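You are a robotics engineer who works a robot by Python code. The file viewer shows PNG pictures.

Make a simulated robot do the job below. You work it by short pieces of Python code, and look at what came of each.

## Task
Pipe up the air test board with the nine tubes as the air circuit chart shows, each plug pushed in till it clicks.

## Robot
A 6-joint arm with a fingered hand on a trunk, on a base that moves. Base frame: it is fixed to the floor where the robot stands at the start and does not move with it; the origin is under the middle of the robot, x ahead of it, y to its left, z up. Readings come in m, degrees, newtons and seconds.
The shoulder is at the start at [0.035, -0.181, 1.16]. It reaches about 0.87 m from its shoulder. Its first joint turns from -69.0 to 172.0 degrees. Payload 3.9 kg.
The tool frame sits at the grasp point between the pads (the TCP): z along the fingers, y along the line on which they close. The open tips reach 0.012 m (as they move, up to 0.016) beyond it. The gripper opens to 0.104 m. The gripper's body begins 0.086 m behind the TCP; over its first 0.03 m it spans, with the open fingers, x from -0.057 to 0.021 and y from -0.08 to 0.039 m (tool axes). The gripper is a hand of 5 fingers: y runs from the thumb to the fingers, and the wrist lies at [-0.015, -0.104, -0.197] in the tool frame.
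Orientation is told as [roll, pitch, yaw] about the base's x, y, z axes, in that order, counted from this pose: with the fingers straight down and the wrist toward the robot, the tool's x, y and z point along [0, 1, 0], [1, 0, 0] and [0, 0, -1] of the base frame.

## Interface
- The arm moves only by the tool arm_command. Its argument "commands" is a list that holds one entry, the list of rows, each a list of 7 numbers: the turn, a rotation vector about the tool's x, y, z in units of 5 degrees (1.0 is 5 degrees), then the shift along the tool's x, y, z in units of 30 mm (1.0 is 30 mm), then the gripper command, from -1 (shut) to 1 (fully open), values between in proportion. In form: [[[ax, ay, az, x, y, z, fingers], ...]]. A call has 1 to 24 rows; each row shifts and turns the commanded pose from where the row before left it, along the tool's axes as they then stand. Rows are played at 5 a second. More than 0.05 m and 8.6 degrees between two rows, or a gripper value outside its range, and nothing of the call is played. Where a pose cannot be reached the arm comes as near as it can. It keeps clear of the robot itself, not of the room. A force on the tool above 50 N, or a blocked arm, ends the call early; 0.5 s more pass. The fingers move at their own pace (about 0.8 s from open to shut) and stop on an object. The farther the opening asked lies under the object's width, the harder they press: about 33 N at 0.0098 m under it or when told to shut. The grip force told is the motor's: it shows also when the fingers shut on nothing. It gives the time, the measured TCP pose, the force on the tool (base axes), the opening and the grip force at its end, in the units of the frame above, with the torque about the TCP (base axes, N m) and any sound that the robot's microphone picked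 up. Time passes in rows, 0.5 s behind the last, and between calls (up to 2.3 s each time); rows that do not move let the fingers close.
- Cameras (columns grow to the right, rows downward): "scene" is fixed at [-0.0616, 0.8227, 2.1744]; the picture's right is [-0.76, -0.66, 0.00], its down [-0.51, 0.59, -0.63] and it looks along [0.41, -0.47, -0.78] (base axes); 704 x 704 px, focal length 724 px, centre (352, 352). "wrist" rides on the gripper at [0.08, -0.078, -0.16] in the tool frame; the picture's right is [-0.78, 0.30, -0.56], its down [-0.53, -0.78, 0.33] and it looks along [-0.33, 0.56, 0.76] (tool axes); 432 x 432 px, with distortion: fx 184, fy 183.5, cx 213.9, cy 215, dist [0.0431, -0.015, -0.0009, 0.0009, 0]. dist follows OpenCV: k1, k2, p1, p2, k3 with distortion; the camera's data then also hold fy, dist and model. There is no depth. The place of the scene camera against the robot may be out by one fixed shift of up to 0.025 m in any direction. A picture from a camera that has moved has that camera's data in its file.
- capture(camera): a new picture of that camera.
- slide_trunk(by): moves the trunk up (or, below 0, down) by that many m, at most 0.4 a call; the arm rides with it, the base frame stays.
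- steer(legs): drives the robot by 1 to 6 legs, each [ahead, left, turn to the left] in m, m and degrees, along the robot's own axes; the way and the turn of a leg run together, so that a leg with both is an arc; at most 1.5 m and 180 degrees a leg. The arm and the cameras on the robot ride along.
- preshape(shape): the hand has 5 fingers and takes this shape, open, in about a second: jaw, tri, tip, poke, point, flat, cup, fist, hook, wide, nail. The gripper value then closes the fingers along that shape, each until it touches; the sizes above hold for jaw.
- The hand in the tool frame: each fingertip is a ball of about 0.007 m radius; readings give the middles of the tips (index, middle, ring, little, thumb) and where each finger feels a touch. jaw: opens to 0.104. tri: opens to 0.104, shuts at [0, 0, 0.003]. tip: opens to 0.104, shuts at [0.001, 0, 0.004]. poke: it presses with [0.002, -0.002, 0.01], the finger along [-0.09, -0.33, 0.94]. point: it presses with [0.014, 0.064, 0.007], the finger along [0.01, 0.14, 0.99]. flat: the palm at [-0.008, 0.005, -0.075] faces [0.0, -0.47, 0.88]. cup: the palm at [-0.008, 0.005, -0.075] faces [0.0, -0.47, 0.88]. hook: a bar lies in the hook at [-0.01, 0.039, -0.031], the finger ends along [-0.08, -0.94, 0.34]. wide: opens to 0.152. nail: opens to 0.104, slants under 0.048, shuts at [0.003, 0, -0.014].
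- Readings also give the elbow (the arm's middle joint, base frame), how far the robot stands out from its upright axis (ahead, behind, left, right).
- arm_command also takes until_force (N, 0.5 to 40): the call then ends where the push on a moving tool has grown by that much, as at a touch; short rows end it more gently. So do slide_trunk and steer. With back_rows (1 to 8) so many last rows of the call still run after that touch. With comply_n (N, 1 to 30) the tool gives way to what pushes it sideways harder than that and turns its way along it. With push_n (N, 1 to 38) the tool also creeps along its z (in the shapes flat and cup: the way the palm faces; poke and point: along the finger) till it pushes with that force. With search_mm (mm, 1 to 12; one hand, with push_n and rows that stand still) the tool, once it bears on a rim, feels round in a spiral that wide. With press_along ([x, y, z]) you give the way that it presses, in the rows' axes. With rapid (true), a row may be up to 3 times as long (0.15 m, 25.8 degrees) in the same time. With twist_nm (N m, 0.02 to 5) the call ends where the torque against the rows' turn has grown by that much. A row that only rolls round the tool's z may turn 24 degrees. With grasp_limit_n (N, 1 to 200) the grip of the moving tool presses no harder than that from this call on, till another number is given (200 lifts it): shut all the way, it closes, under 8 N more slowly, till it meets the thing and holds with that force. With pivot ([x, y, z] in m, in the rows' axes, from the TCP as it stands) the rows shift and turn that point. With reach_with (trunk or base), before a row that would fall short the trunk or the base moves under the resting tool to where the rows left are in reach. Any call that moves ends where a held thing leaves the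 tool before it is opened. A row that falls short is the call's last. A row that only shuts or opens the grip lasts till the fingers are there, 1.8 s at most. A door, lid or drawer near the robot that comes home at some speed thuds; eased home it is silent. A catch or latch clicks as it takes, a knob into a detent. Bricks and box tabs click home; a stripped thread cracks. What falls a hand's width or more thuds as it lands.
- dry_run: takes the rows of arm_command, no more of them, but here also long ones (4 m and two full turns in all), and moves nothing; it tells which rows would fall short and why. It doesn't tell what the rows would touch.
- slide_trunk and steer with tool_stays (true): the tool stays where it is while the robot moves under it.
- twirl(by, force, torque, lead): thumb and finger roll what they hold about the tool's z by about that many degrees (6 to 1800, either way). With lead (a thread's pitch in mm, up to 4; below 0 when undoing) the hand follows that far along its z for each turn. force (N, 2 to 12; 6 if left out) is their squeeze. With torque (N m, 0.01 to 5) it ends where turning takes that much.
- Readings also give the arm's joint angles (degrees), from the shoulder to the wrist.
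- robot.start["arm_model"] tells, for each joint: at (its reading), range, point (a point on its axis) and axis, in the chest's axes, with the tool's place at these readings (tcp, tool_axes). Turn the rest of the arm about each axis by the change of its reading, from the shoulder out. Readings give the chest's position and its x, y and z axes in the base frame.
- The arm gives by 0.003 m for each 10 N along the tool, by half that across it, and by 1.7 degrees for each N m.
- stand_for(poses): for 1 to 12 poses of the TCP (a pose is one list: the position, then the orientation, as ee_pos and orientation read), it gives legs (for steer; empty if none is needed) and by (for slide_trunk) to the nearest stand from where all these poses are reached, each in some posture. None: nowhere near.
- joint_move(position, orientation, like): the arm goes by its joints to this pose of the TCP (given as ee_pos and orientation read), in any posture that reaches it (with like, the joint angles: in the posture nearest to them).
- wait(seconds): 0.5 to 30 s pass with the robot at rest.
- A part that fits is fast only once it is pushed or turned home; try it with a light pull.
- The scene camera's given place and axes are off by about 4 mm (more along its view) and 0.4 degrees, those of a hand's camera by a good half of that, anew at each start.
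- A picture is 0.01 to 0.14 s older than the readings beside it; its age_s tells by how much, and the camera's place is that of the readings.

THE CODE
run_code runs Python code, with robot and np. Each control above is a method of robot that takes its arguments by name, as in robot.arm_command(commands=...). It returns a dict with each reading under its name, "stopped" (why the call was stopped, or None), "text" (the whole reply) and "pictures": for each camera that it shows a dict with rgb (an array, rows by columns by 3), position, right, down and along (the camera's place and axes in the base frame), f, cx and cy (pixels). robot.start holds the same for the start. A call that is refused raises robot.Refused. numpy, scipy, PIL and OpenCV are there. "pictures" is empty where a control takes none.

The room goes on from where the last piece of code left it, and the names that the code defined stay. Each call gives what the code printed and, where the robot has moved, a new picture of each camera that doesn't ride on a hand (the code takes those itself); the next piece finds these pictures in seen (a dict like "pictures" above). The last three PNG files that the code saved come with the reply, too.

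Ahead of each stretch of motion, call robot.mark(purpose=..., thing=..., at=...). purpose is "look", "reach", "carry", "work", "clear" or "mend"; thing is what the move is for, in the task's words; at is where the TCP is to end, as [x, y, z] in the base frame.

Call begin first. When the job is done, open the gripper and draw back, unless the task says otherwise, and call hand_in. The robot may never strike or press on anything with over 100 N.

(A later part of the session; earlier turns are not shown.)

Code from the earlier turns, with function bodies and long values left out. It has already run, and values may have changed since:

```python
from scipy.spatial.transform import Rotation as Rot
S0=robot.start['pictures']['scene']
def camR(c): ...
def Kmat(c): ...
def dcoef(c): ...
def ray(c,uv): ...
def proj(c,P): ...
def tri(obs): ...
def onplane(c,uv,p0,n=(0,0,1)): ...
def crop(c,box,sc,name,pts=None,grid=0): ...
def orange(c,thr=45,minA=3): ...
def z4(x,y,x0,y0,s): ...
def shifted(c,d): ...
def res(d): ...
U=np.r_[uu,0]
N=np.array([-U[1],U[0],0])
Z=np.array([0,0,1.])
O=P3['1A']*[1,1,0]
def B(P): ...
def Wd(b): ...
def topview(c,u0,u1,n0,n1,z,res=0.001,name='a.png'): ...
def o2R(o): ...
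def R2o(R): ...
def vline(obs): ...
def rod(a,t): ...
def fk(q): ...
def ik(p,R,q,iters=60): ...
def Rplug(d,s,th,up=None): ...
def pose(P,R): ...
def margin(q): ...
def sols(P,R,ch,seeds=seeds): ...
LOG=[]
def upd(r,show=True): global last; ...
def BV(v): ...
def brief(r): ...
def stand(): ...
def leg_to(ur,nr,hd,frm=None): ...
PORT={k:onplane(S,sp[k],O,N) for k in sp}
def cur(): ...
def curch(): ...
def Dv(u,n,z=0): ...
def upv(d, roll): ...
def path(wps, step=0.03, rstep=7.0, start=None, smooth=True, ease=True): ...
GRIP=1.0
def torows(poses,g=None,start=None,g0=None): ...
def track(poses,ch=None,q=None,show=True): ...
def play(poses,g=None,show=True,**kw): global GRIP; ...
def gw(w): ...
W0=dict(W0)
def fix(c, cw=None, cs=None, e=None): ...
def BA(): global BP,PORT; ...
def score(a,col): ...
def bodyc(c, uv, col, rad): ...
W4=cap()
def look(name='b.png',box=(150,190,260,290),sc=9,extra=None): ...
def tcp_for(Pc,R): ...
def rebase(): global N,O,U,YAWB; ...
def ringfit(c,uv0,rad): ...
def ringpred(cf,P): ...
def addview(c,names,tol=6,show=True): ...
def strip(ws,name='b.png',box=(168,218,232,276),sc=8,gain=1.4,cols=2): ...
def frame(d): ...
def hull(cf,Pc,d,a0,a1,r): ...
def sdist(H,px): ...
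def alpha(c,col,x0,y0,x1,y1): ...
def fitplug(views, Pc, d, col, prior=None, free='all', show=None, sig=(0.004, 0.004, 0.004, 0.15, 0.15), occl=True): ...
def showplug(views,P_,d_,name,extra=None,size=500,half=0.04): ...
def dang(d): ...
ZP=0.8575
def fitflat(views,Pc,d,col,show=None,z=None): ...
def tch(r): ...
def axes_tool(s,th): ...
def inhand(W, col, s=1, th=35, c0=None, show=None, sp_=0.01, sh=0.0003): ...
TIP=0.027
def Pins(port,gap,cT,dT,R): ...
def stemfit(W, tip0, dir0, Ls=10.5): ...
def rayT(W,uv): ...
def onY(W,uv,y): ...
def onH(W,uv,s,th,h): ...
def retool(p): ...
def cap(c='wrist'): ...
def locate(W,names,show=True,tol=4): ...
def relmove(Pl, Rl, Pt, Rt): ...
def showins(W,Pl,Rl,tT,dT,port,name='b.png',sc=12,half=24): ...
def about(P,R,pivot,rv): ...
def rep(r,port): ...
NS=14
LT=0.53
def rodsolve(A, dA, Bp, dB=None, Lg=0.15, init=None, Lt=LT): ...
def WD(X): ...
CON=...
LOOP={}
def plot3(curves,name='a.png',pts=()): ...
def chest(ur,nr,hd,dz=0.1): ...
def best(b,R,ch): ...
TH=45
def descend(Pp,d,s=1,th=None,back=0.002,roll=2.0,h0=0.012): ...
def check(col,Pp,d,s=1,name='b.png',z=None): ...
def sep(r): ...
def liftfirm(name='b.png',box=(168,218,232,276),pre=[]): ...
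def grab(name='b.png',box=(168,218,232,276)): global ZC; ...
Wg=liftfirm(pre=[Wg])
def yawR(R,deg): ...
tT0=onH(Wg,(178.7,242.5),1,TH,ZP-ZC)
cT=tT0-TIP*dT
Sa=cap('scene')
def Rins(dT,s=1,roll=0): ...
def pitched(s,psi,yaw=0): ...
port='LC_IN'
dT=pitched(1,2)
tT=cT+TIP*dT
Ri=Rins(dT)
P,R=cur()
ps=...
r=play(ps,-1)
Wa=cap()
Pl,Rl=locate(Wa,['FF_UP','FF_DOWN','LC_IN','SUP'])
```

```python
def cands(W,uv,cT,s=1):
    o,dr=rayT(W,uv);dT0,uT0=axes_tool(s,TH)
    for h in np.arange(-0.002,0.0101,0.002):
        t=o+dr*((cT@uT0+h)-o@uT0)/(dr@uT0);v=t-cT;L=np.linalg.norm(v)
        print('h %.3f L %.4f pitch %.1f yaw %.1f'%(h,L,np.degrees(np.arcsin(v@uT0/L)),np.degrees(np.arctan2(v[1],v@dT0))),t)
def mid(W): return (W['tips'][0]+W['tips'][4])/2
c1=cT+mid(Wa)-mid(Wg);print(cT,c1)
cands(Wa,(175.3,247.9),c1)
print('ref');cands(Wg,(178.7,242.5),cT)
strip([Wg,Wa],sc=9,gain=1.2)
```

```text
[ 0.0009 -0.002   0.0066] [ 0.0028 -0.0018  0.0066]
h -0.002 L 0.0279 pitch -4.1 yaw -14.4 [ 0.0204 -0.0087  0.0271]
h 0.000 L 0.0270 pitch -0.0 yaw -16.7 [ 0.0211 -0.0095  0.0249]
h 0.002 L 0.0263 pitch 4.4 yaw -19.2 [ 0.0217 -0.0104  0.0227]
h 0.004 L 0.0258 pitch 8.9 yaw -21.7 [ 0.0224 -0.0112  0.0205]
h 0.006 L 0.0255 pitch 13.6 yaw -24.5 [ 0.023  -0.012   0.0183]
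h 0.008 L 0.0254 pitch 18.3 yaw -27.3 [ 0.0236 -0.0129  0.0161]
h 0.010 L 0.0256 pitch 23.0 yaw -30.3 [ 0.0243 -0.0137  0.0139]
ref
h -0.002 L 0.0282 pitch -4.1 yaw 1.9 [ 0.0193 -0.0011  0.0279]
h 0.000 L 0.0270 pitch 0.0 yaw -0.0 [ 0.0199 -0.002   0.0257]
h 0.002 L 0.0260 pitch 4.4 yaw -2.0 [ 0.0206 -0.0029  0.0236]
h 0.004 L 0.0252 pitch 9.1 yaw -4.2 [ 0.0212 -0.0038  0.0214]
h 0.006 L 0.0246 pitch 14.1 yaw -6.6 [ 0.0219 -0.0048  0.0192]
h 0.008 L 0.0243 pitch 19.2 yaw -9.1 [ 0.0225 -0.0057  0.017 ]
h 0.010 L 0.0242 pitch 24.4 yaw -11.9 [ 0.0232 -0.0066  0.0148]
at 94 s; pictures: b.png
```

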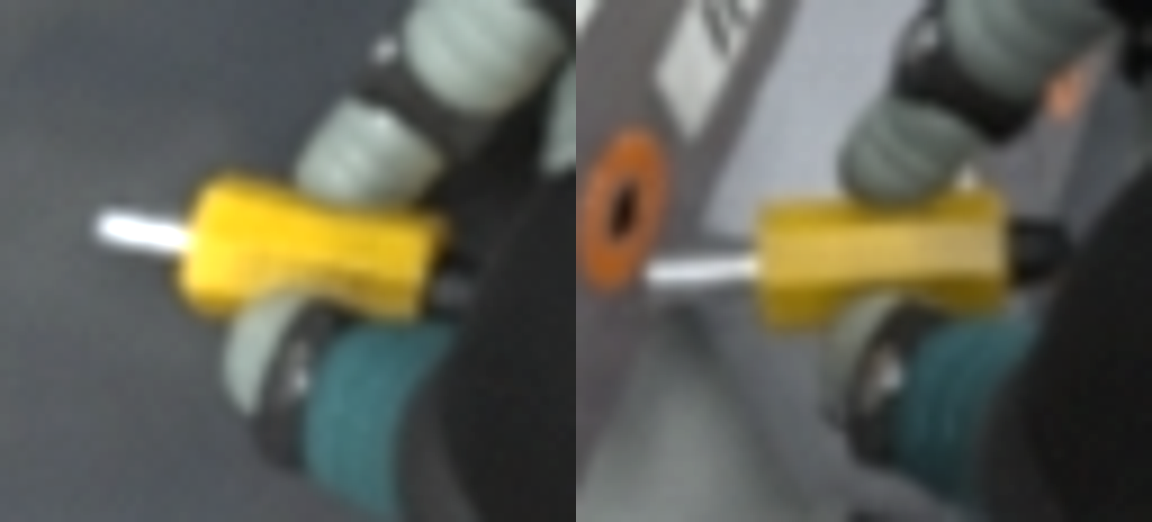

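```python
tT=np.array([0.0222,-0.011,0.021]);dT=pitched(1,8,-21)
def aim(port,tT,dT,gap,frac,Pl,Rl,s=1,roll=0,off=np.zeros(3)):
    # turn by the least rotation that lays frac of the plug's error along N
    dw=Rl@dT;rv=np.cross(dw,N);rv=rv/np.linalg.norm(rv)*np.arccos(np.clip(dw@N,-1,1))*frac
    Rt=Rot.from_rotvec(rv).as_matrix()@Rl
    return relmove(Pl,Rl,PORT[port]-gap*N+off-Rt@tT,Rt)
P1,R1=aim(port,tT,dT,0.003,0.6,Pl,Rl,off=0.001*U)
robot.mark(purpose='work',thing='yellow plug into LEFT CLAMP IN',at=(P1+0.016*N).tolist())
r=play(path([(P1,R1)],step=0.01,rstep=5),-1);tch(r);Wa=cap()
Pl,Rl=locate(Wa,['FF_UP','FF_DOWN','SUP']);print('tip-port',BV(Pl+Rl@tT-PORT[port]),dang(Rl@dT),np.round(BV(r['moment']),3))
showins(Wa,Pl,Rl,tT,dT,port)
```

```text
t 95.9 B [-0.1406 -0.0343  1.1106] o [39.4, -0.7, -89.0] F(u,n,z) [-0.2 -0.7  0.9] w 0.0078 ff 26.0 q [ 52   0  73 -51 -98 108] | stop: None {"joints allow a turn about the tool's z of": [40.0, -220.0]}
   tips [0.0042, 0.0032, 0.0018] [0.008, -0.0043, 0.0007] touch []
FF_UP ([-0.82, -2.49], np.float64(1.13)); FF_DOWN ([-0.4, -1.52], np.float64(1.13)); SUP ([-0.46, -1.3], np.float64(2.01)); 
loc-read [ 0.0002 -0.0001 -0.0003] rms px 0.15
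tip-port [ 0.001  -0.0022 -0.0011] [98.4  2.1] [-0.029  0.007 -0.03 ]
at 96 s; pictures: scene, b.png
```

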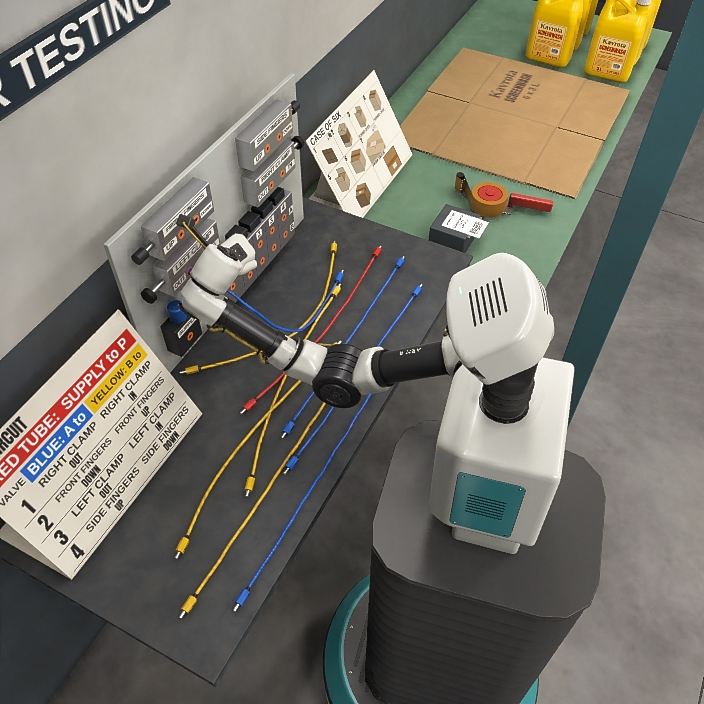

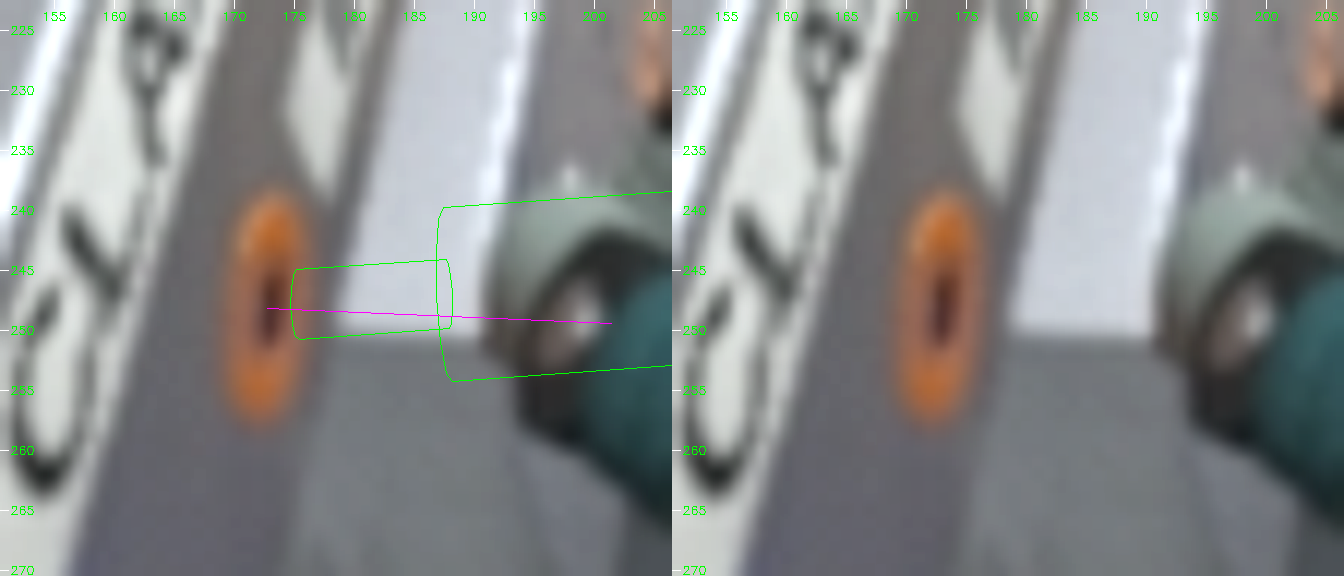

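```python
Sa=cap('scene');crop(Sa,(150,220,380,410),5,'c.png',grid=20);crop(Wa,(0,0,432,432),2.2,'a.png',grid=40)
topview(fix(Sa),-0.75,0.5,-0.5,0.1,ZP,0.001,'b.png')
def rootk(X,end=0):
    X=X if end==0 else X[::-1];h=LT/NS;t=(X[1]-X[0])/np.linalg.norm(X[1]-X[0]);return np.round(np.array([t[0],t[2]])/(h/2),1)
for nm,pt,far in [('att4','LC_OUT',[0.165,-0.164,ZP]),('att5','LC_IN',[0.21,-0.08,ZP])]:
    X=rodsolve(B(PORT[pt])+[0,-0.036,0],np.array([0,-1.,0]),np.array(far),None,0.155);print(nm,'curv toward (u,z)',rootk(X))
for a,b,c_ in CON: print(a,rootk(LOOP[a]),b,rootk(LOOP[a],1))
```

```text
att4 curv toward (u,z) [  5.2 -12.6]
att5 curv toward (u,z) [  5.5 -13.1]
SUP [-3.  -7.9] P [ 3.  -7.9]
1A [-0.7 -8.4] RC_OUT [ 3.8 -5.3]
1B [ 2.2 -5.4] RC_IN [ 1.3 -7.1]
2A [-4.2 -2.8] FF_DOWN [ 0.6 -8.6]
2B [-7.8  2. ] FF_UP [  4.4 -11.7]
3A [-6.5 -4.5] LC_OUT [ 4.1 -9. ]
3B [-5.3 -3.6] LC_IN [ 2.  -9.1]
4A [-0.5 -5.2] SF_UP [-0.8 -4.5]
4B [ 0.2 -1.9] SF_DOWN [ 0.1 -6.7]
at 96 s; pictures: c.png, a.png, b.png
```

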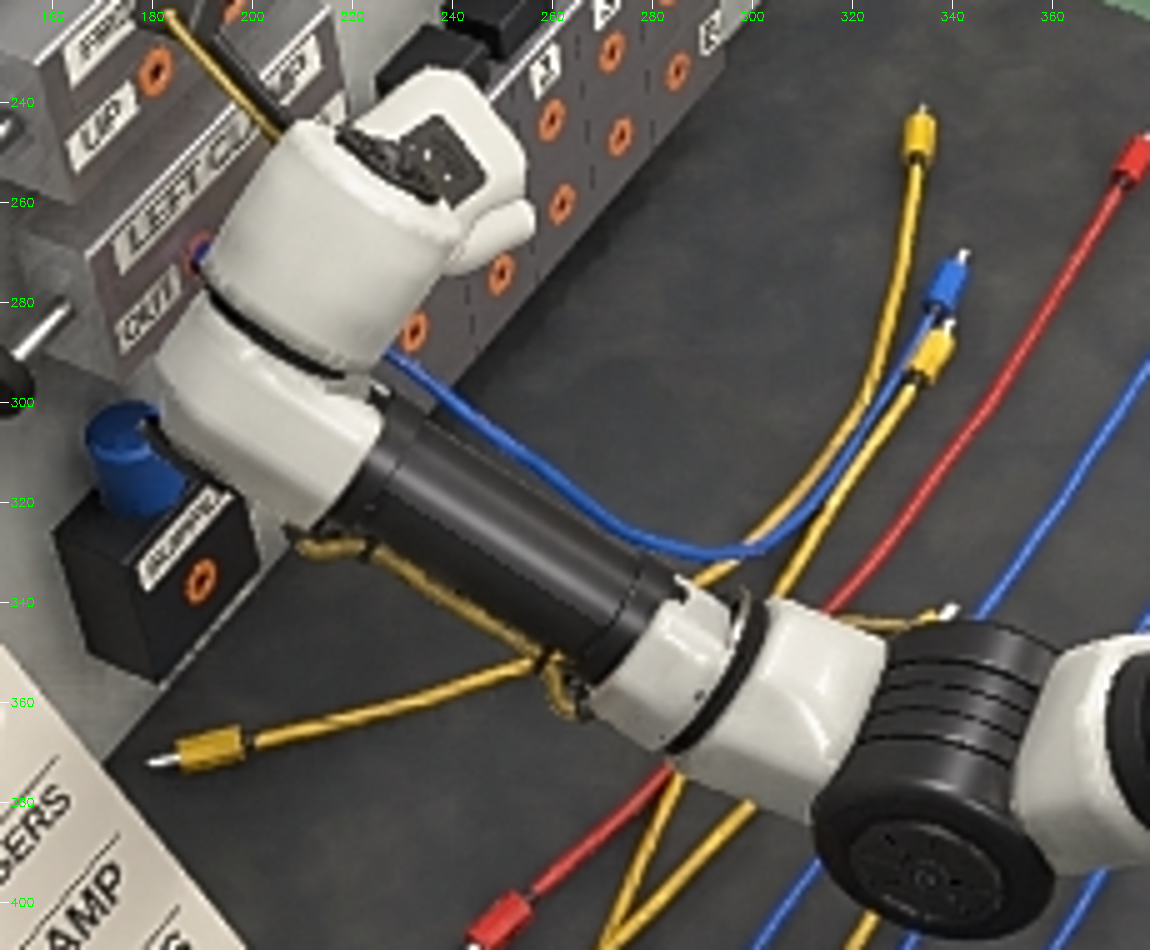

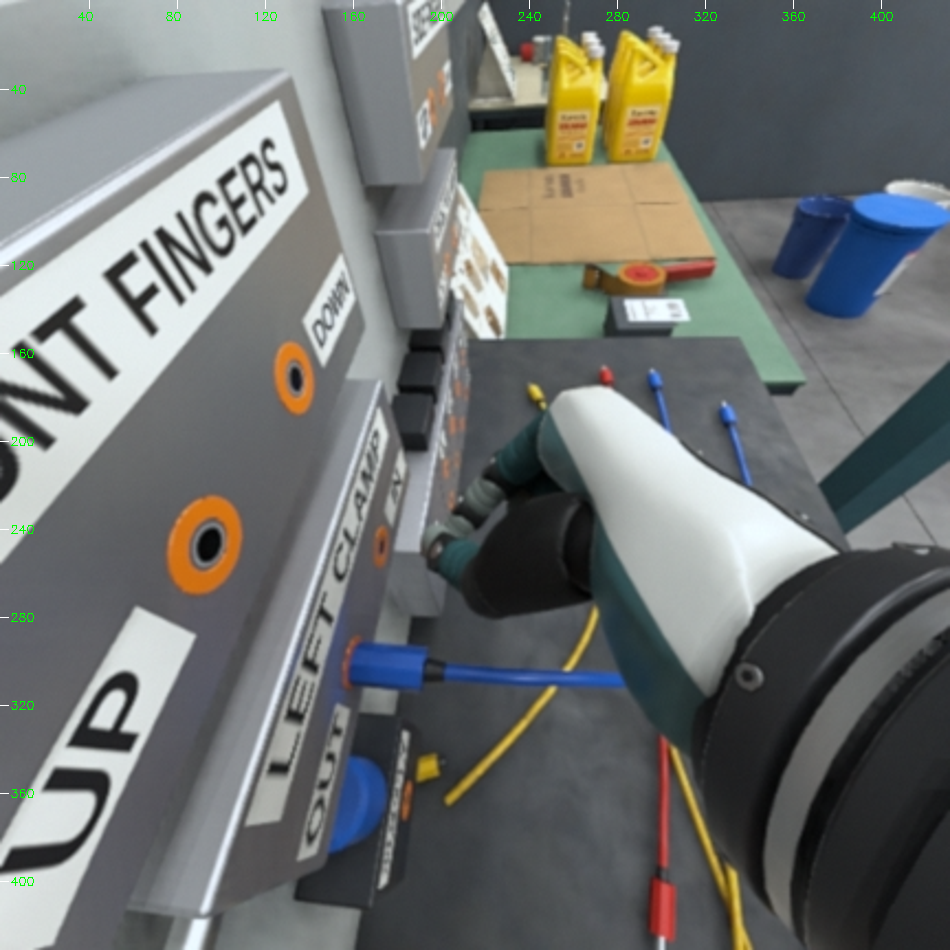

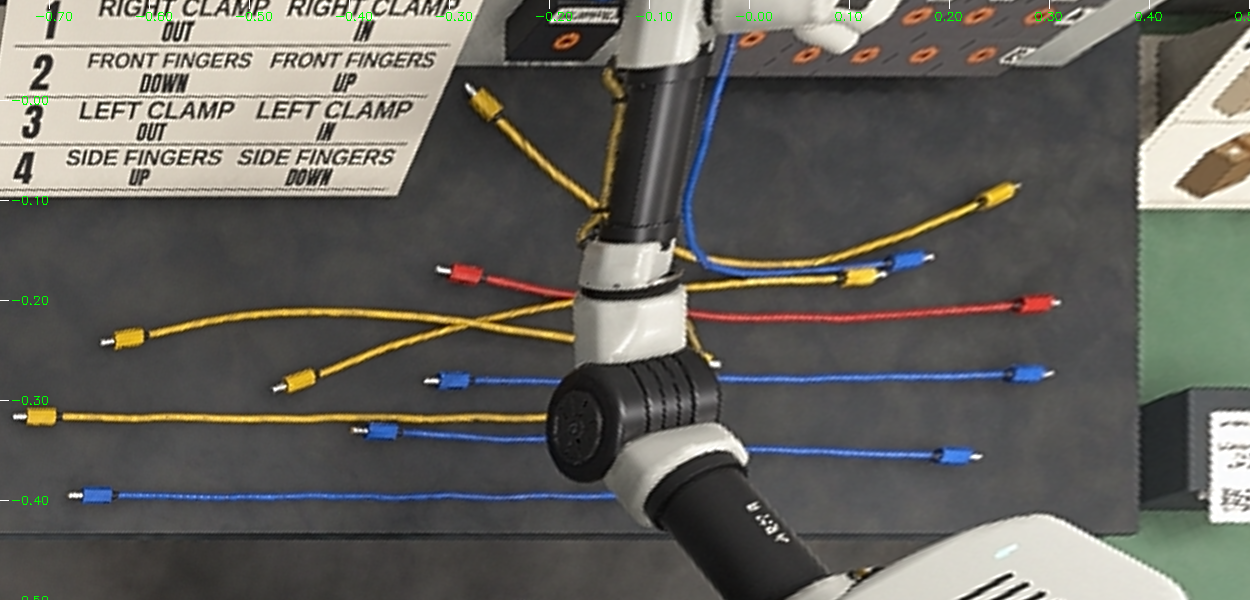

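```python
for x,y in [(355,382),(538,397),(294,140),(586,156)]: print(B(onplane(fix(W4),(x/2.2-.5,y/2.2-.5),O,N)))
for x,y in [(735,443)]: print('valve block bl',B(onplane(fix(W4),(x/2.2-.5,y/2.2-.5),O,N)))
for x,y in [(298,418),(286,400),(152,630)]: print('table pts',B(onplane(fix(W4),(x/2.2-.5,y/2.2-.5),0.85)))
Sf=fix(Sa)
for x,y in [(150,762),(208,748),(255,740),(400,705),(530,665)]: print(B(onplane(Sf,(150+x/5-.5,220+y/5-.5),0.856)))
Wa=cap();crop(Wa,(150,280,300,400),6,'a.png');
```

```text
[-0.2774  0.      0.9197]
[-0.2001  0.      0.9203]
[-0.2774  0.      0.9992]
[-0.2009 -0.      1.0001]
valve block bl [-0.1123 -0.      0.9035]
table pts [-0.3392  0.0432  0.85  ]
table pts [-0.3525  0.0583  0.85  ]
table pts [-0.3528 -0.0884  0.85  ]
[-0.2829  0.017   0.856 ]
[-0.2639 -0.0016  0.856 ]
[-0.2501 -0.0179  0.856 ]
[-0.2019 -0.0652  0.856 ]
[-0.1537 -0.1055  0.856 ]
at 96 s; pictures: a.png
```

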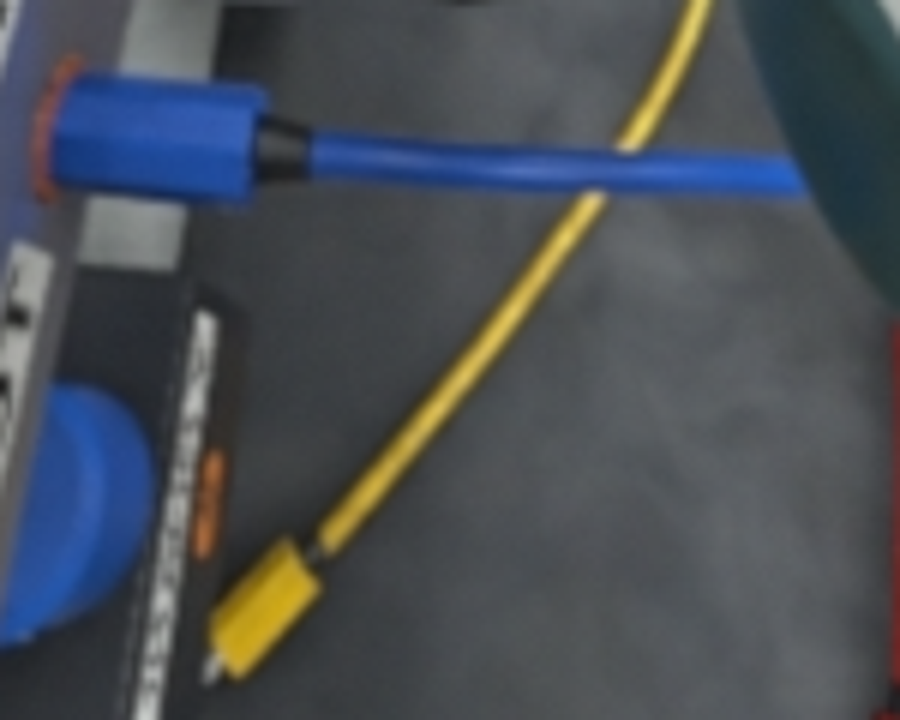

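```python
def hd(a,p=0): a,p=np.radians(a),np.radians(p);return Dv(np.cos(a)*np.cos(p),np.sin(a)*np.cos(p),np.sin(p))
def RA(a,roll=2,th=None): d=hd(a);return Rplug(d,1,TH if th is None else th,upv(d,roll))
def RB(a,roll=2,th=None): d=hd(a);return Rplug(d,-1,TH if th is None else th,upv(d,-roll))
def G(b,R): return (tcp_for(Wd(b),R),R)
P,R=cur()
robot.mark(purpose='mend',thing='fallen left plug of the rear yellow tube',at=Wd([-0.29,-0.036,0.862]).tolist())
ps=path([(P-0.04*N+0.04*Z,R),G([-0.23,-0.11,1.16],RA(105)),G([-0.30,-0.11,1.10],RA(125)),G([-0.29,-0.085,0.96],RA(135)),G([-0.243,-0.034,0.895],RA(135)),G([-0.240,-0.029,0.872],RA(135))],step=0.03,rstep=7);track(ps)
r=play(ps,gw(0.028))
Wa=look(box=(150,190,260,300),sc=8)
```

```text
rows 19 maxerr 0.0000 margin 8 maxdq 6 end q [ 22   6  80  -7 -48  75] elbow minz 0.96
t 98.5 B [-0.2748 -0.1123  1.1224] o [45.0, 2.1, -47.4] F(u,n,z) [-0.7 -0.4  0.4] w 0.0293 ff 0.0 q [ 35 -15 112 -36 -92  71] | stop: None {'out of reach, approached as far as the arm can': "row 9 (row 9: the arm would meet the robot's body; short by 0.012 m and 3.0 degrees)", "joints allow a turn about the tool's z of": [30.0, -200.0]}
at 98 s; pictures: scene, b.png
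```

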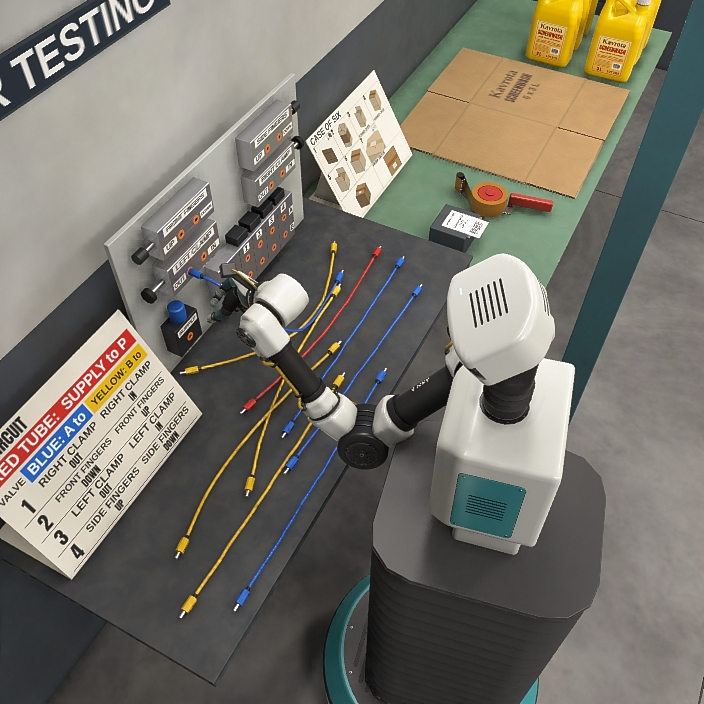

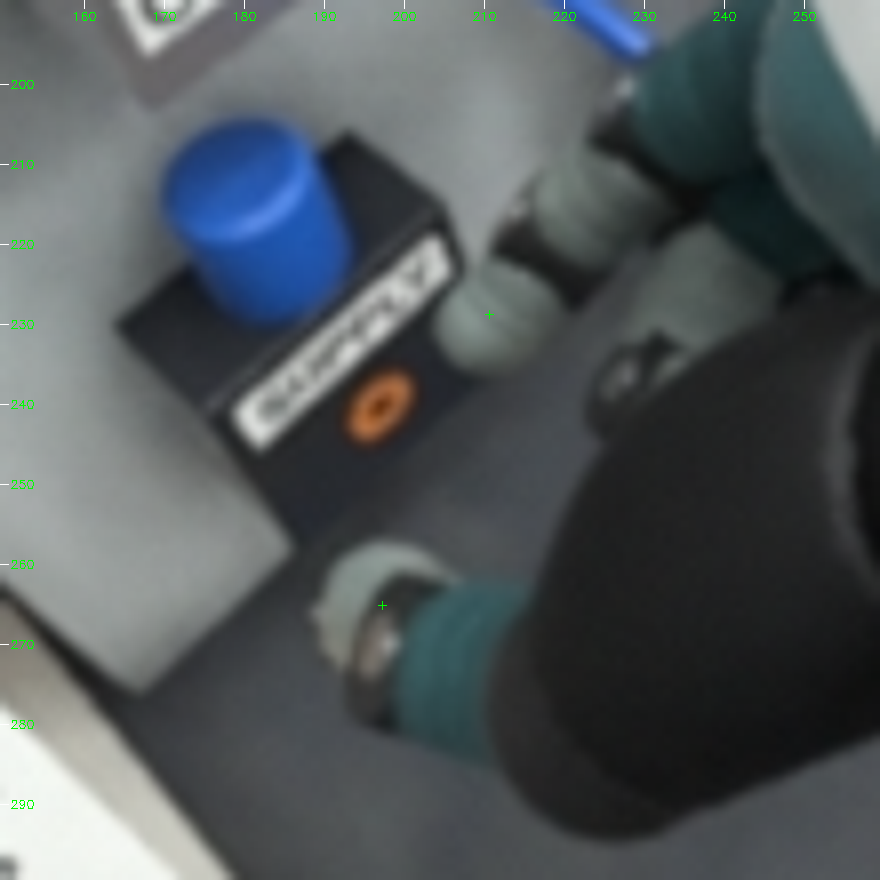

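```python
def dry(poses,start=None):
    idx=np.unique(np.round(np.linspace(0,len(poses)-1,min(24,len(poses)))).astype(int))
    t=robot.dry_run(commands=[torows([poses[i] for i in idx],start=start)])['text'];return t
def base(ur,nr,h,**kw):
    r=upd(robot.steer(legs=[leg_to(ur,nr,h)],**kw));print('stand',stand());return r
print(stand())
base(-0.47,-0.72,11,tool_stays=True)
ps=path([G([-0.30,-0.10,1.08],RA(128)),G([-0.29,-0.085,0.96],RA(135)),G([-0.243,-0.034,0.895],RA(135)),G([-0.240,-0.029,0.872],RA(135))],step=0.03,rstep=7);track(ps)
print(dry(ps))
```

```text
[-0.3854 -0.7119 11.1323]
t 101.2 B [-0.2747 -0.1124  1.1224] o [45.1, 2.2, -47.6] F(u,n,z) [ 0.2 -1.1 -0.2] w 0.0293 ff 0.0 q [ 34   5 116 -18 -97  78] | stop: None {}
stand [-0.4728 -0.7227 10.7323]
rows 11 maxerr 0.0000 margin 20 maxdq 6 end q [ 22  17  78   6 -45  72] elbow minz 0.96
every row is in reach
fingertips at the last pose, as now bent (base frame): [[0.888, 0.243, 0.87], [0.846, 0.22, 0.901], [0.834, 0.207, 0.895], [0.826, 0.196, 0.892], [0.851, 0.265, 0.872]]
at 101 s; pictures: scene
```

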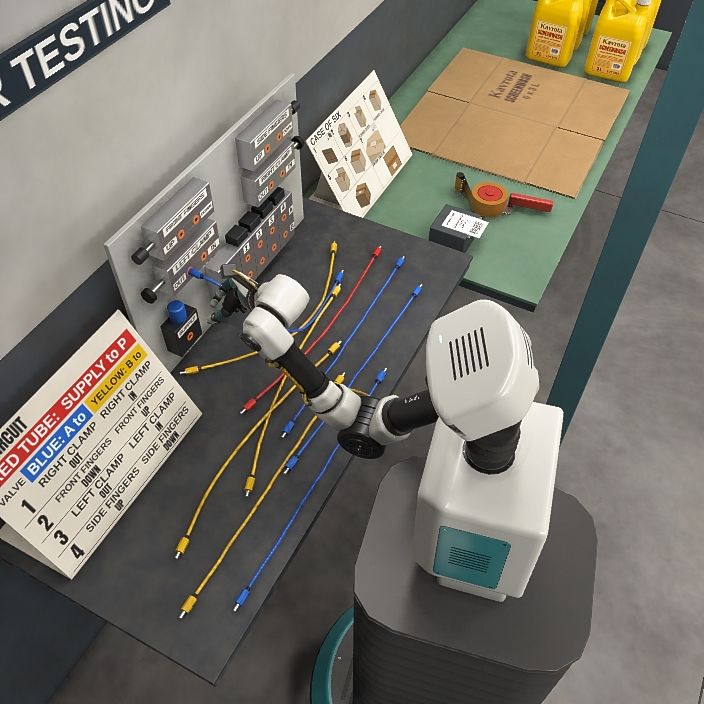

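```python
def go(ps,g=None,**kw):
    t=dry(ps)
    if not t.startswith('every row is in reach'): print('NOT RUN:',t);raise RuntimeError('reach')
    return play(ps,g,**kw)
r=go(ps,gw(0.028))
Wa=look(box=(140,190,260,300),sc=8)
```

```text
t 103.7 B [-0.2376 -0.0304  0.8748] o [45.0, 2.1, -31.0] F(u,n,z) [ 0.5 -0.2  0.8] w 0.0293 ff 0.0 q [ 22  16  79   6 -46  72] | stop: None {"joints allow a turn about the tool's z of": [100.0, -40.0]}
at 104 s; pictures: scene, b.png
```

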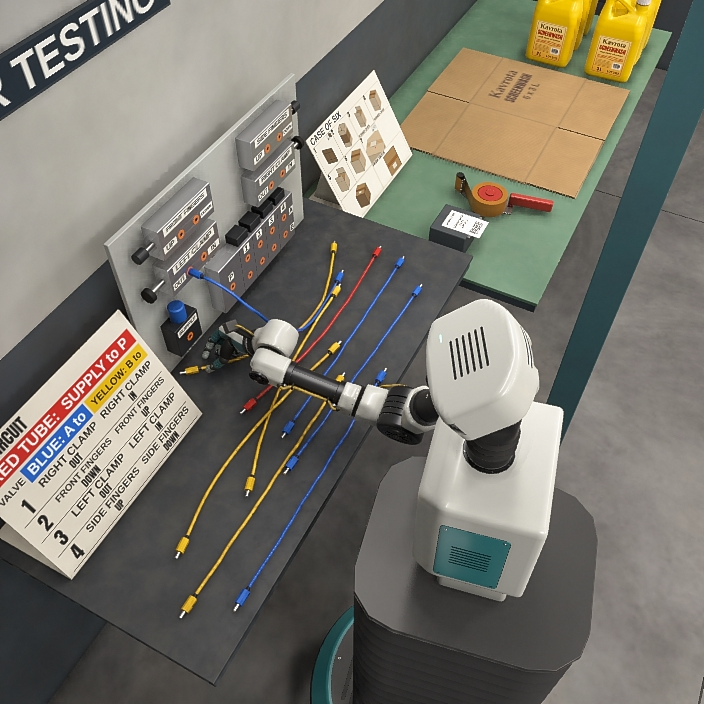

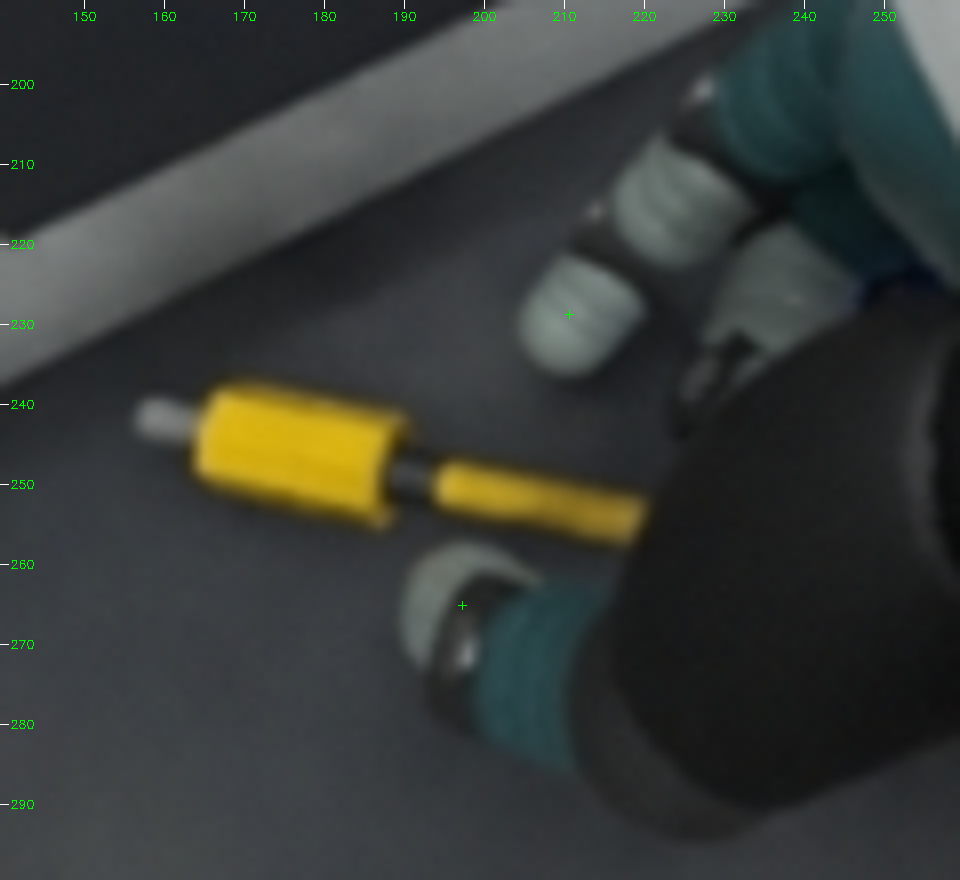

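```python
ZG=0.8603  # pinch height just clear of the table
y=np.array([0.68,0.73])
p0=np.array([-0.240,-0.029]);p1=p0-0.042*y
ps=path([G([*p0,ZG+0.0005],RA(135)),G([*p1,ZG+0.0005],RA(143)),G([*(p1+0.007*y),ZG+0.004],RA(143))],step=0.01,rstep=4,smooth=False)
r=go(ps)
Wa=cap();Pp,d=fitflat([Wa],Wd([-0.289,-0.034,ZP]),hd(143),'y',show='b.png');print(B(Pp),dang(d))
```

```text
t 105.5 B [-0.2612 -0.0561  0.8647] o [45.1, 1.9, -23.2] F(u,n,z) [-0.2 -0.6 -0.5] w 0.0297 ff 0.1 q [ 18  17  84  14 -46  64] | stop: None {"joints allow a turn about the tool's z of": [110.0, -40.0]}
[-0.2868 -0.0252  0.8575] [140.6  -0. ]
at 106 s; pictures: scene, b.png
```

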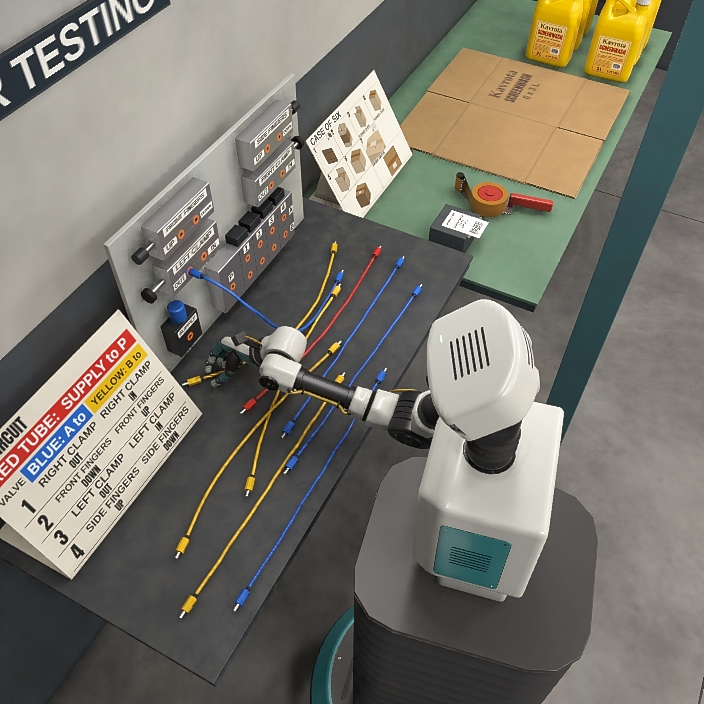

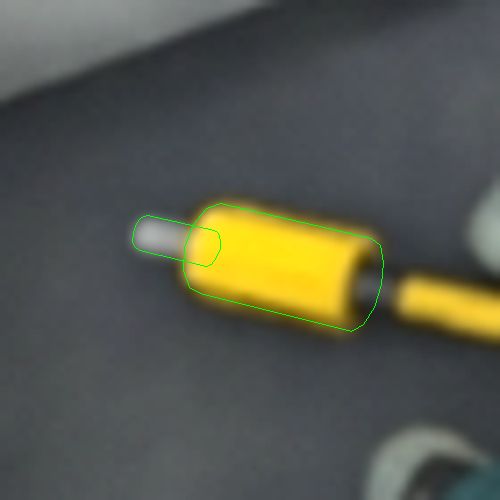

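```python
d=hd(141.5);Rg=RA(141.5)
ps=path([(tcp_for(Pp-0.001*d+0.005*Z,Rg),Rg),(tcp_for(Pp-0.001*d-0.003*Z,Rg),Rg)],step=0.006,ease=False,smooth=False)
r=play(ps,until_force=2.0)
Wa,Pp,d=check('y',Pp,d,name='a.png')
def pinch(shift=np.zeros(3),up=0.0008):
    global ZC
    P,R=cur();P=P+shift+up*Z
    r=play([(P,R)]*3,[GRIP,-1,-1],grasp_limit_n=6,show=False);ZC=r['ee_pos'][2]
    print('light w',r['grip_width'],'ff',r['finger_force'],'sep %.4f'%sep(r),'z',ZC,'F',np.round(BV(r['wrist_force']),1));tch(r);return cap()
Wb=pinch();strip([Wa,Wb],gain=1.2)
```

```text
t 108.0 B [-0.283  -0.0265  0.8617] o [45.0, 2.1, -24.8] F(u,n,z) [ 0.6 -0.9  0.6] w 0.0298 ff 0.0 q [ 24  13  76   9 -45  64] | stop: stopped in row 8: the force on the tool changed by as much as was asked; the commanded pose now lies on the row's line, as far along as the tool got {'touch': [[-0.0054, 0.0219, 0.0115], None, None, None, None], "joints allow a turn about the tool's z of": [90.0, -80.0], 'stopped in row 8': "the force on the tool changed by as much as was asked; the commanded pose now lies on the row's line, as far along as the tool got"}
   plug vs pinch: fwd 0.0016 y -0.0026 up -0.0021 yaw 0.3
light w 0.0101 ff 6.1 sep 0.0244 z 0.8623 F [-0.4  0.1  1.8]
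   tips [0.0012, 0.0108, 0.0045] [-0.0006, -0.0136, 0.003] touch [[0.0002, 0.0061, 0.0037], [-0.0014, -0.0078, 0.0038]]
at 111 s; pictures: scene, a.png, b.png
```

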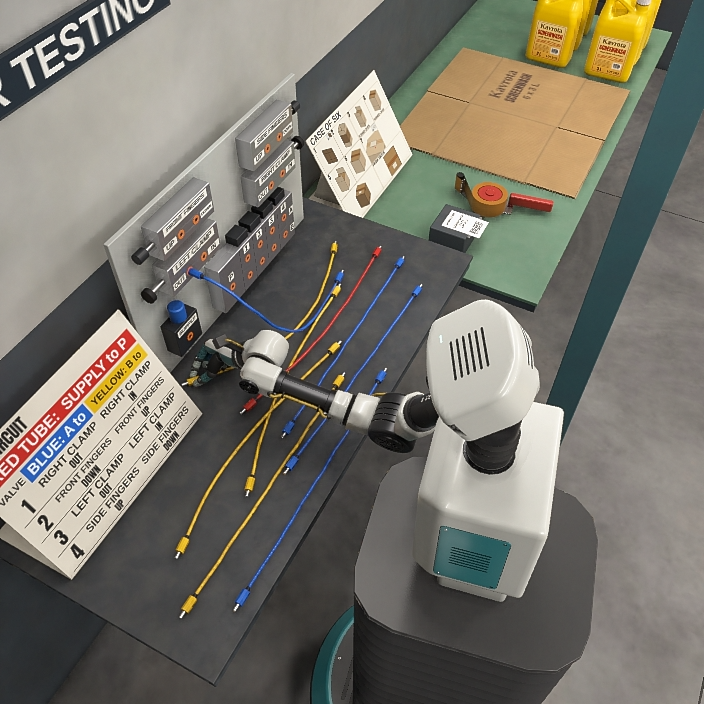

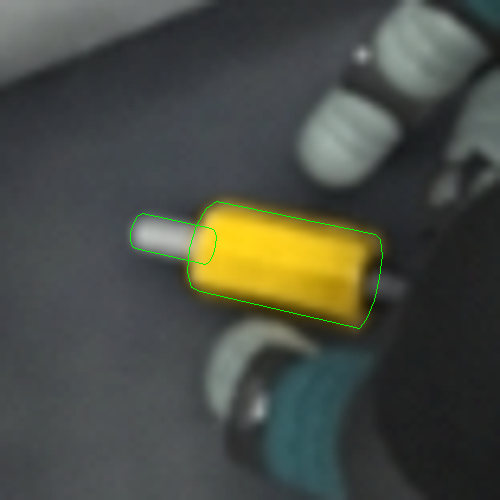

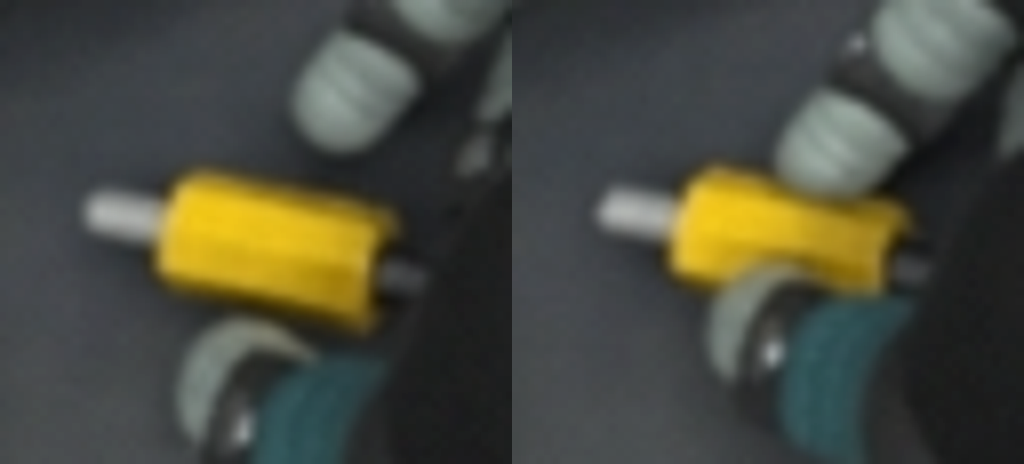

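```python
def liftfirm(name='b.png',box=(168,218,232,276),pre=[],side=np.zeros(3)):
    P,R=cur()
    r=play([(P+h*(Z+side),R) for h in (0.005,0.011)],-1,show=False);print('lift w',r['grip_width'],'ff',r['finger_force'],r['stopped']);tch(r);Wb=cap()
    if sep(r)<0.022: strip(pre+[Wb],name,box=box);print('BAD LIFT');return None
    P,R=cur()
    r=play([(P,R)]*2,-1,grasp_limit_n=200);tch(r);Wc=cap()
    strip(pre+[Wb,Wc],name,box=box,cols=3,sc=7,gain=1.2);return Wc
Wg=liftfirm(pre=[Wb],side=-0.5*N)
```

```text
lift w 0.0001 ff 4.1 stopped in row 2: the held thing left the tool; the commanded pose is now the measured one
   tips [0.0014, 0.0061, 0.0048] [-0.0008, -0.0085, 0.0036] touch []
BAD LIFT
at 112 s; pictures: scene, b.png
```

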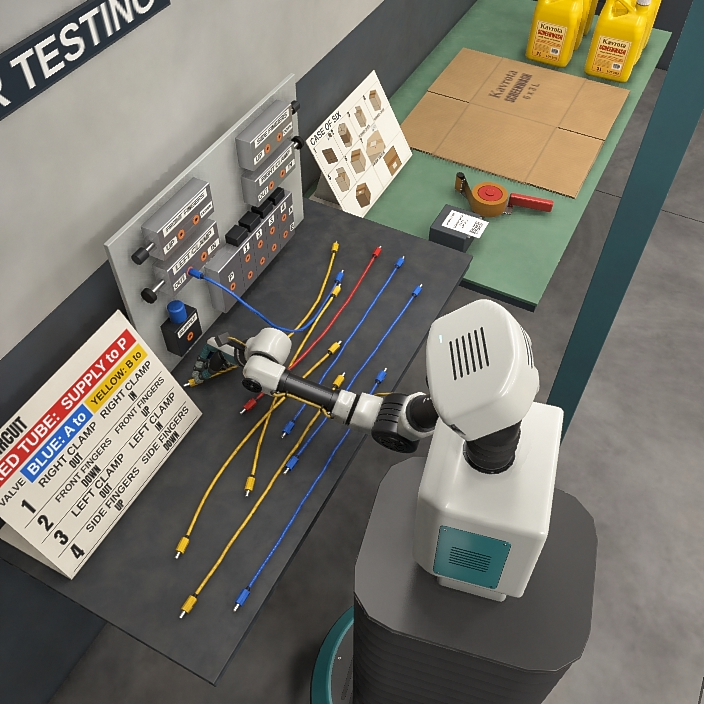

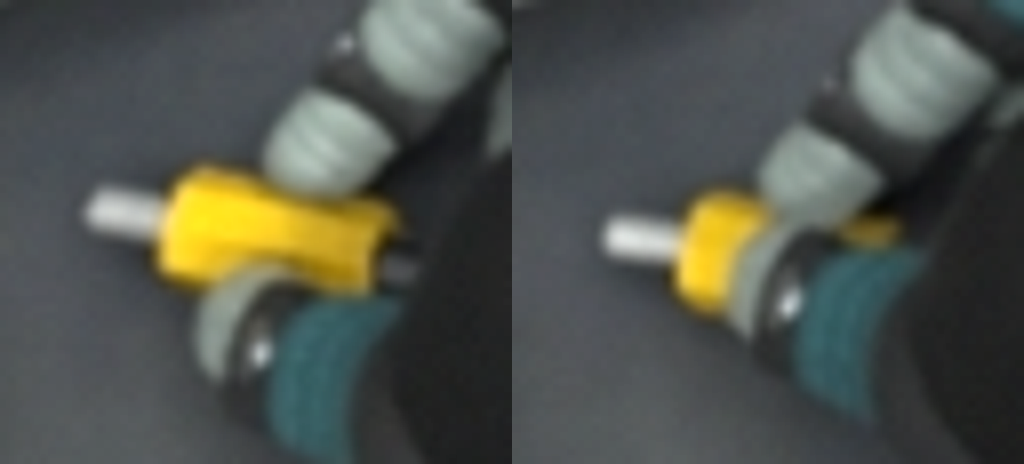

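```python
P,R=cur()
r=play([(P,R)]*1,gw(0.026),show=False)
Wa=cap();Pp,d=fitflat([Wa],Pp,d,'y',show='a.png');print(B(Pp),dang(d))
r=descend(Pp,d,back=0.0005,roll=1.0)
Wa,Pp,d=check('y',Pp,d,name='a.png')
```

```text
[-0.287  -0.0289  0.8575] [143.   0.]
t 114.4 B [-0.285  -0.0298  0.863 ] o [45.1, 1.1, -23.6] F(u,n,z) [0.4 0.  1.9] w 0.0256 ff 0.1 q [ 23  13  77  10 -44  62] | stop: stopped in row 3: the force on the tool changed by as much as was asked; the commanded pose now lies on the row's line, as far along as the tool got {'touch': [[-0.0042, 0.0213, 0.0106], None, None, None, None], "joints allow a turn about the tool's z of": [100.0, -80.0], 'stopped in row 3': "the force on the tool changed by as much as was asked; the commanded pose now lies on the row's line, as far along as the tool got"}
   plug vs pinch: fwd 0.0025 y -0.0010 up -0.0035 yaw -1.5
at 114 s; pictures: scene, a.png
```

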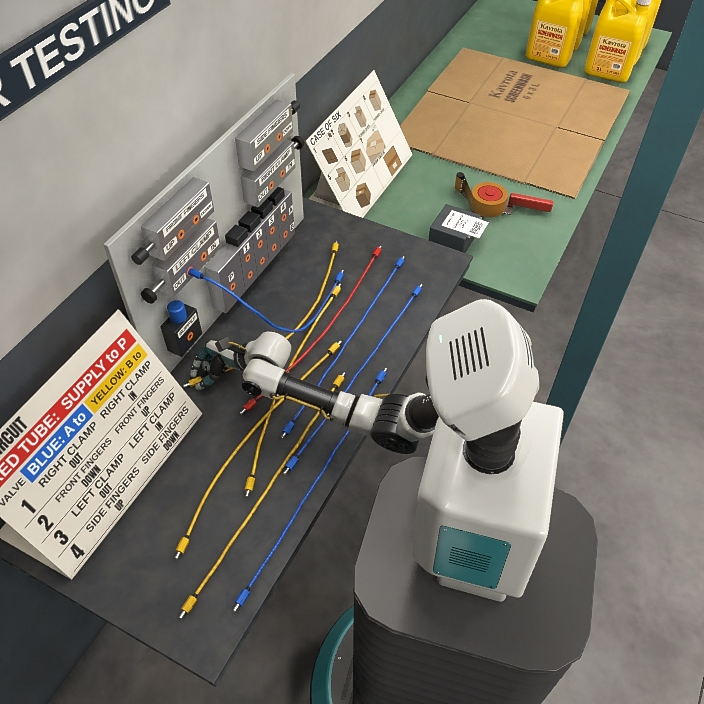

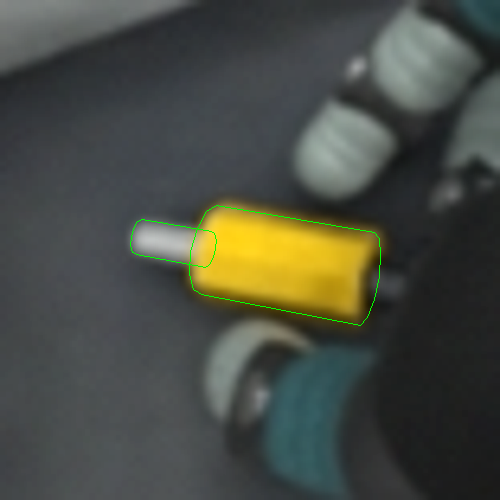

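```python
def pinch(shift=np.zeros(3),up=0.0008,lim=5):
    global ZC
    P,R=cur();P=P+shift+up*Z
    r=play([(P,R)]*2,[GRIP,-1],grasp_limit_n=lim,show=False);ZC=r['ee_pos'][2]
    print('light w',r['grip_width'],'ff',r['finger_force'],'sep %.4f'%sep(r),'z',ZC,'F',np.round(BV(r['wrist_force']),1));tch(r);return cap()
def press(h=0.004):
    global ZC
    P,R=cur()
    r=play([(P-h/2*Z,R),(P-h*Z,R)],-1,show=False);ZC=r['ee_pos'][2]
    print('press w',r['grip_width'],'ff',r['finger_force'],'sep %.4f'%sep(r),'z',ZC,'F',np.round(BV(r['wrist_force']),1));tch(r);return cap()
Wb=pinch(up=0.0010);Wc=press();strip([Wa,Wb,Wc],gain=1.2,cols=3,sc=7)
```

```text
light w 0.0122 ff 4.9 sep 0.0266 z 0.8631 F [-0.6  1.1  0.3]
   tips [0.0014, 0.0133, 0.0039] [0.0002, -0.0133, 0.0034] touch [[0.0011, 0.0081, 0.0041], [0.0005, -0.0071, 0.0029]]
press w 0.0108 ff 4.9 sep 0.0263 z 0.8615 F [0.9 0.8 3.5]
   tips [0.0014, 0.0133, 0.0039] [0.0005, -0.013, 0.0024] touch [[-0.0011, 0.0097, 0.0059], [0.0003, -0.0077, 0.0043]]
at 116 s; pictures: scene, b.png
```

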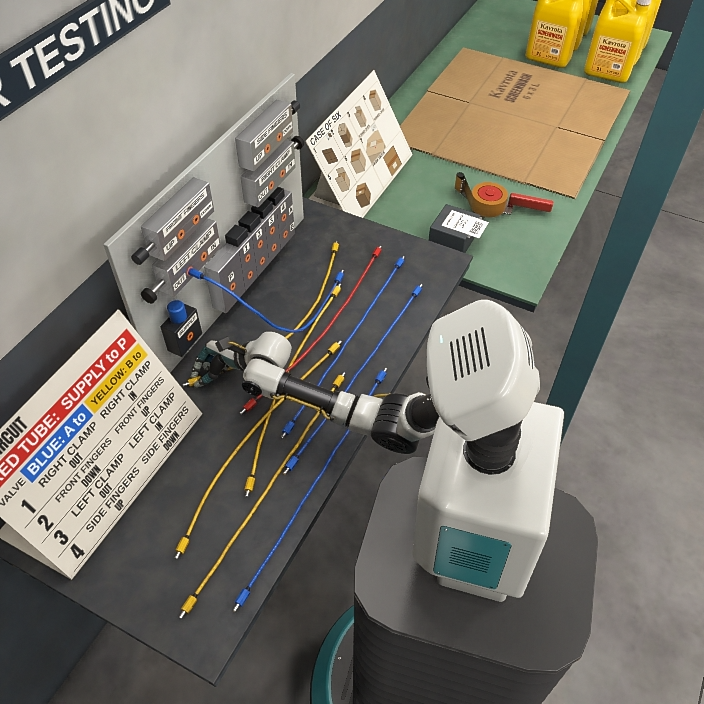

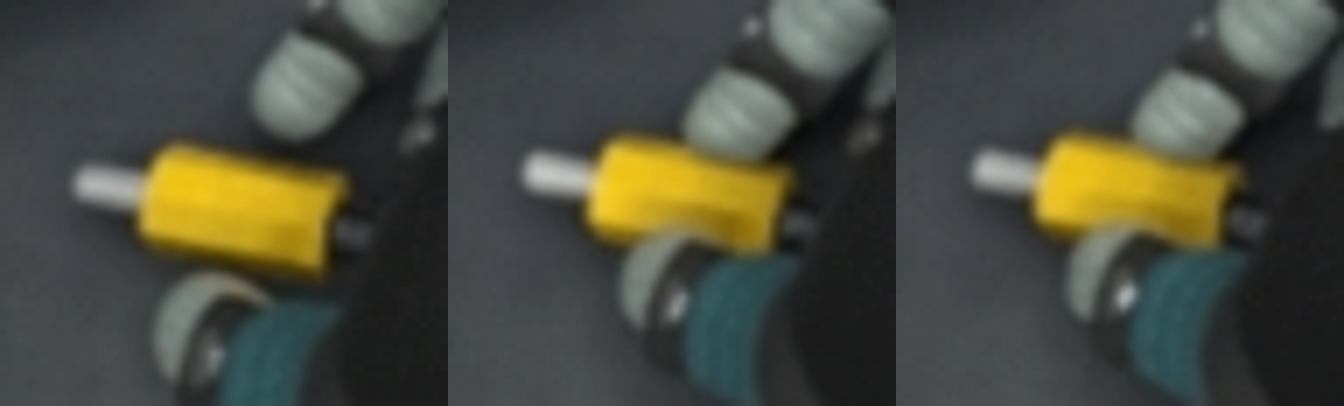

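```python
def liftfirm(name='b.png',box=(168,218,232,276),pre=[],side=np.zeros(3)):
    P,R=cur()
    r=play([(P+h*Z+max(h-0.005,0)*side,R) for h in (0.004,0.008,0.014)],-1,show=False);print('lift w',r['grip_width'],'ff',r['finger_force'],r['stopped']);tch(r);Wb=cap()
    if sep(r)<0.022: strip(pre+[Wb],name,box=box);print('BAD LIFT');return None
    P,R=cur()
    r=play([(P,R)]*2,-1,grasp_limit_n=200);tch(r);Wc=cap()
    strip(pre+[Wb,Wc],name,box=box,cols=3,sc=7,gain=1.2);return Wc
Wg=liftfirm(pre=[Wc],side=-0.5*N)
```

```text
lift w 0.0107 ff 4.8 None
   tips [0.0014, 0.0133, 0.0039] [-0.0004, -0.0127, 0.0036] touch [[0.002, 0.0075, 0.0039], [-0.0001, -0.0071, 0.0032]]
t 118.5 B [-0.2842 -0.0365  0.8735] o [44.9, 1.7, -23.5] F(u,n,z) [0.4 0.3 0.9] w 0.009 ff 32.5 q [ 22  13  80  10 -47  63] | stop: None {'mean force': [-0.34, -0.05, 0.03], 'touch': [[0.0008, 0.0086, 0.003], None, None, None, [-0.0022, -0.0055, 0.0019]], "joints allow a turn about the tool's z of": [100.0, -90.0]}
   tips [0.0018, 0.0118, 0.0043] [-0.0033, -0.0095, 0.0016] touch [[0.0008, 0.0086, 0.003], [-0.0022, -0.0055, 0.0019]]
at 119 s; pictures: scene, b.png
```

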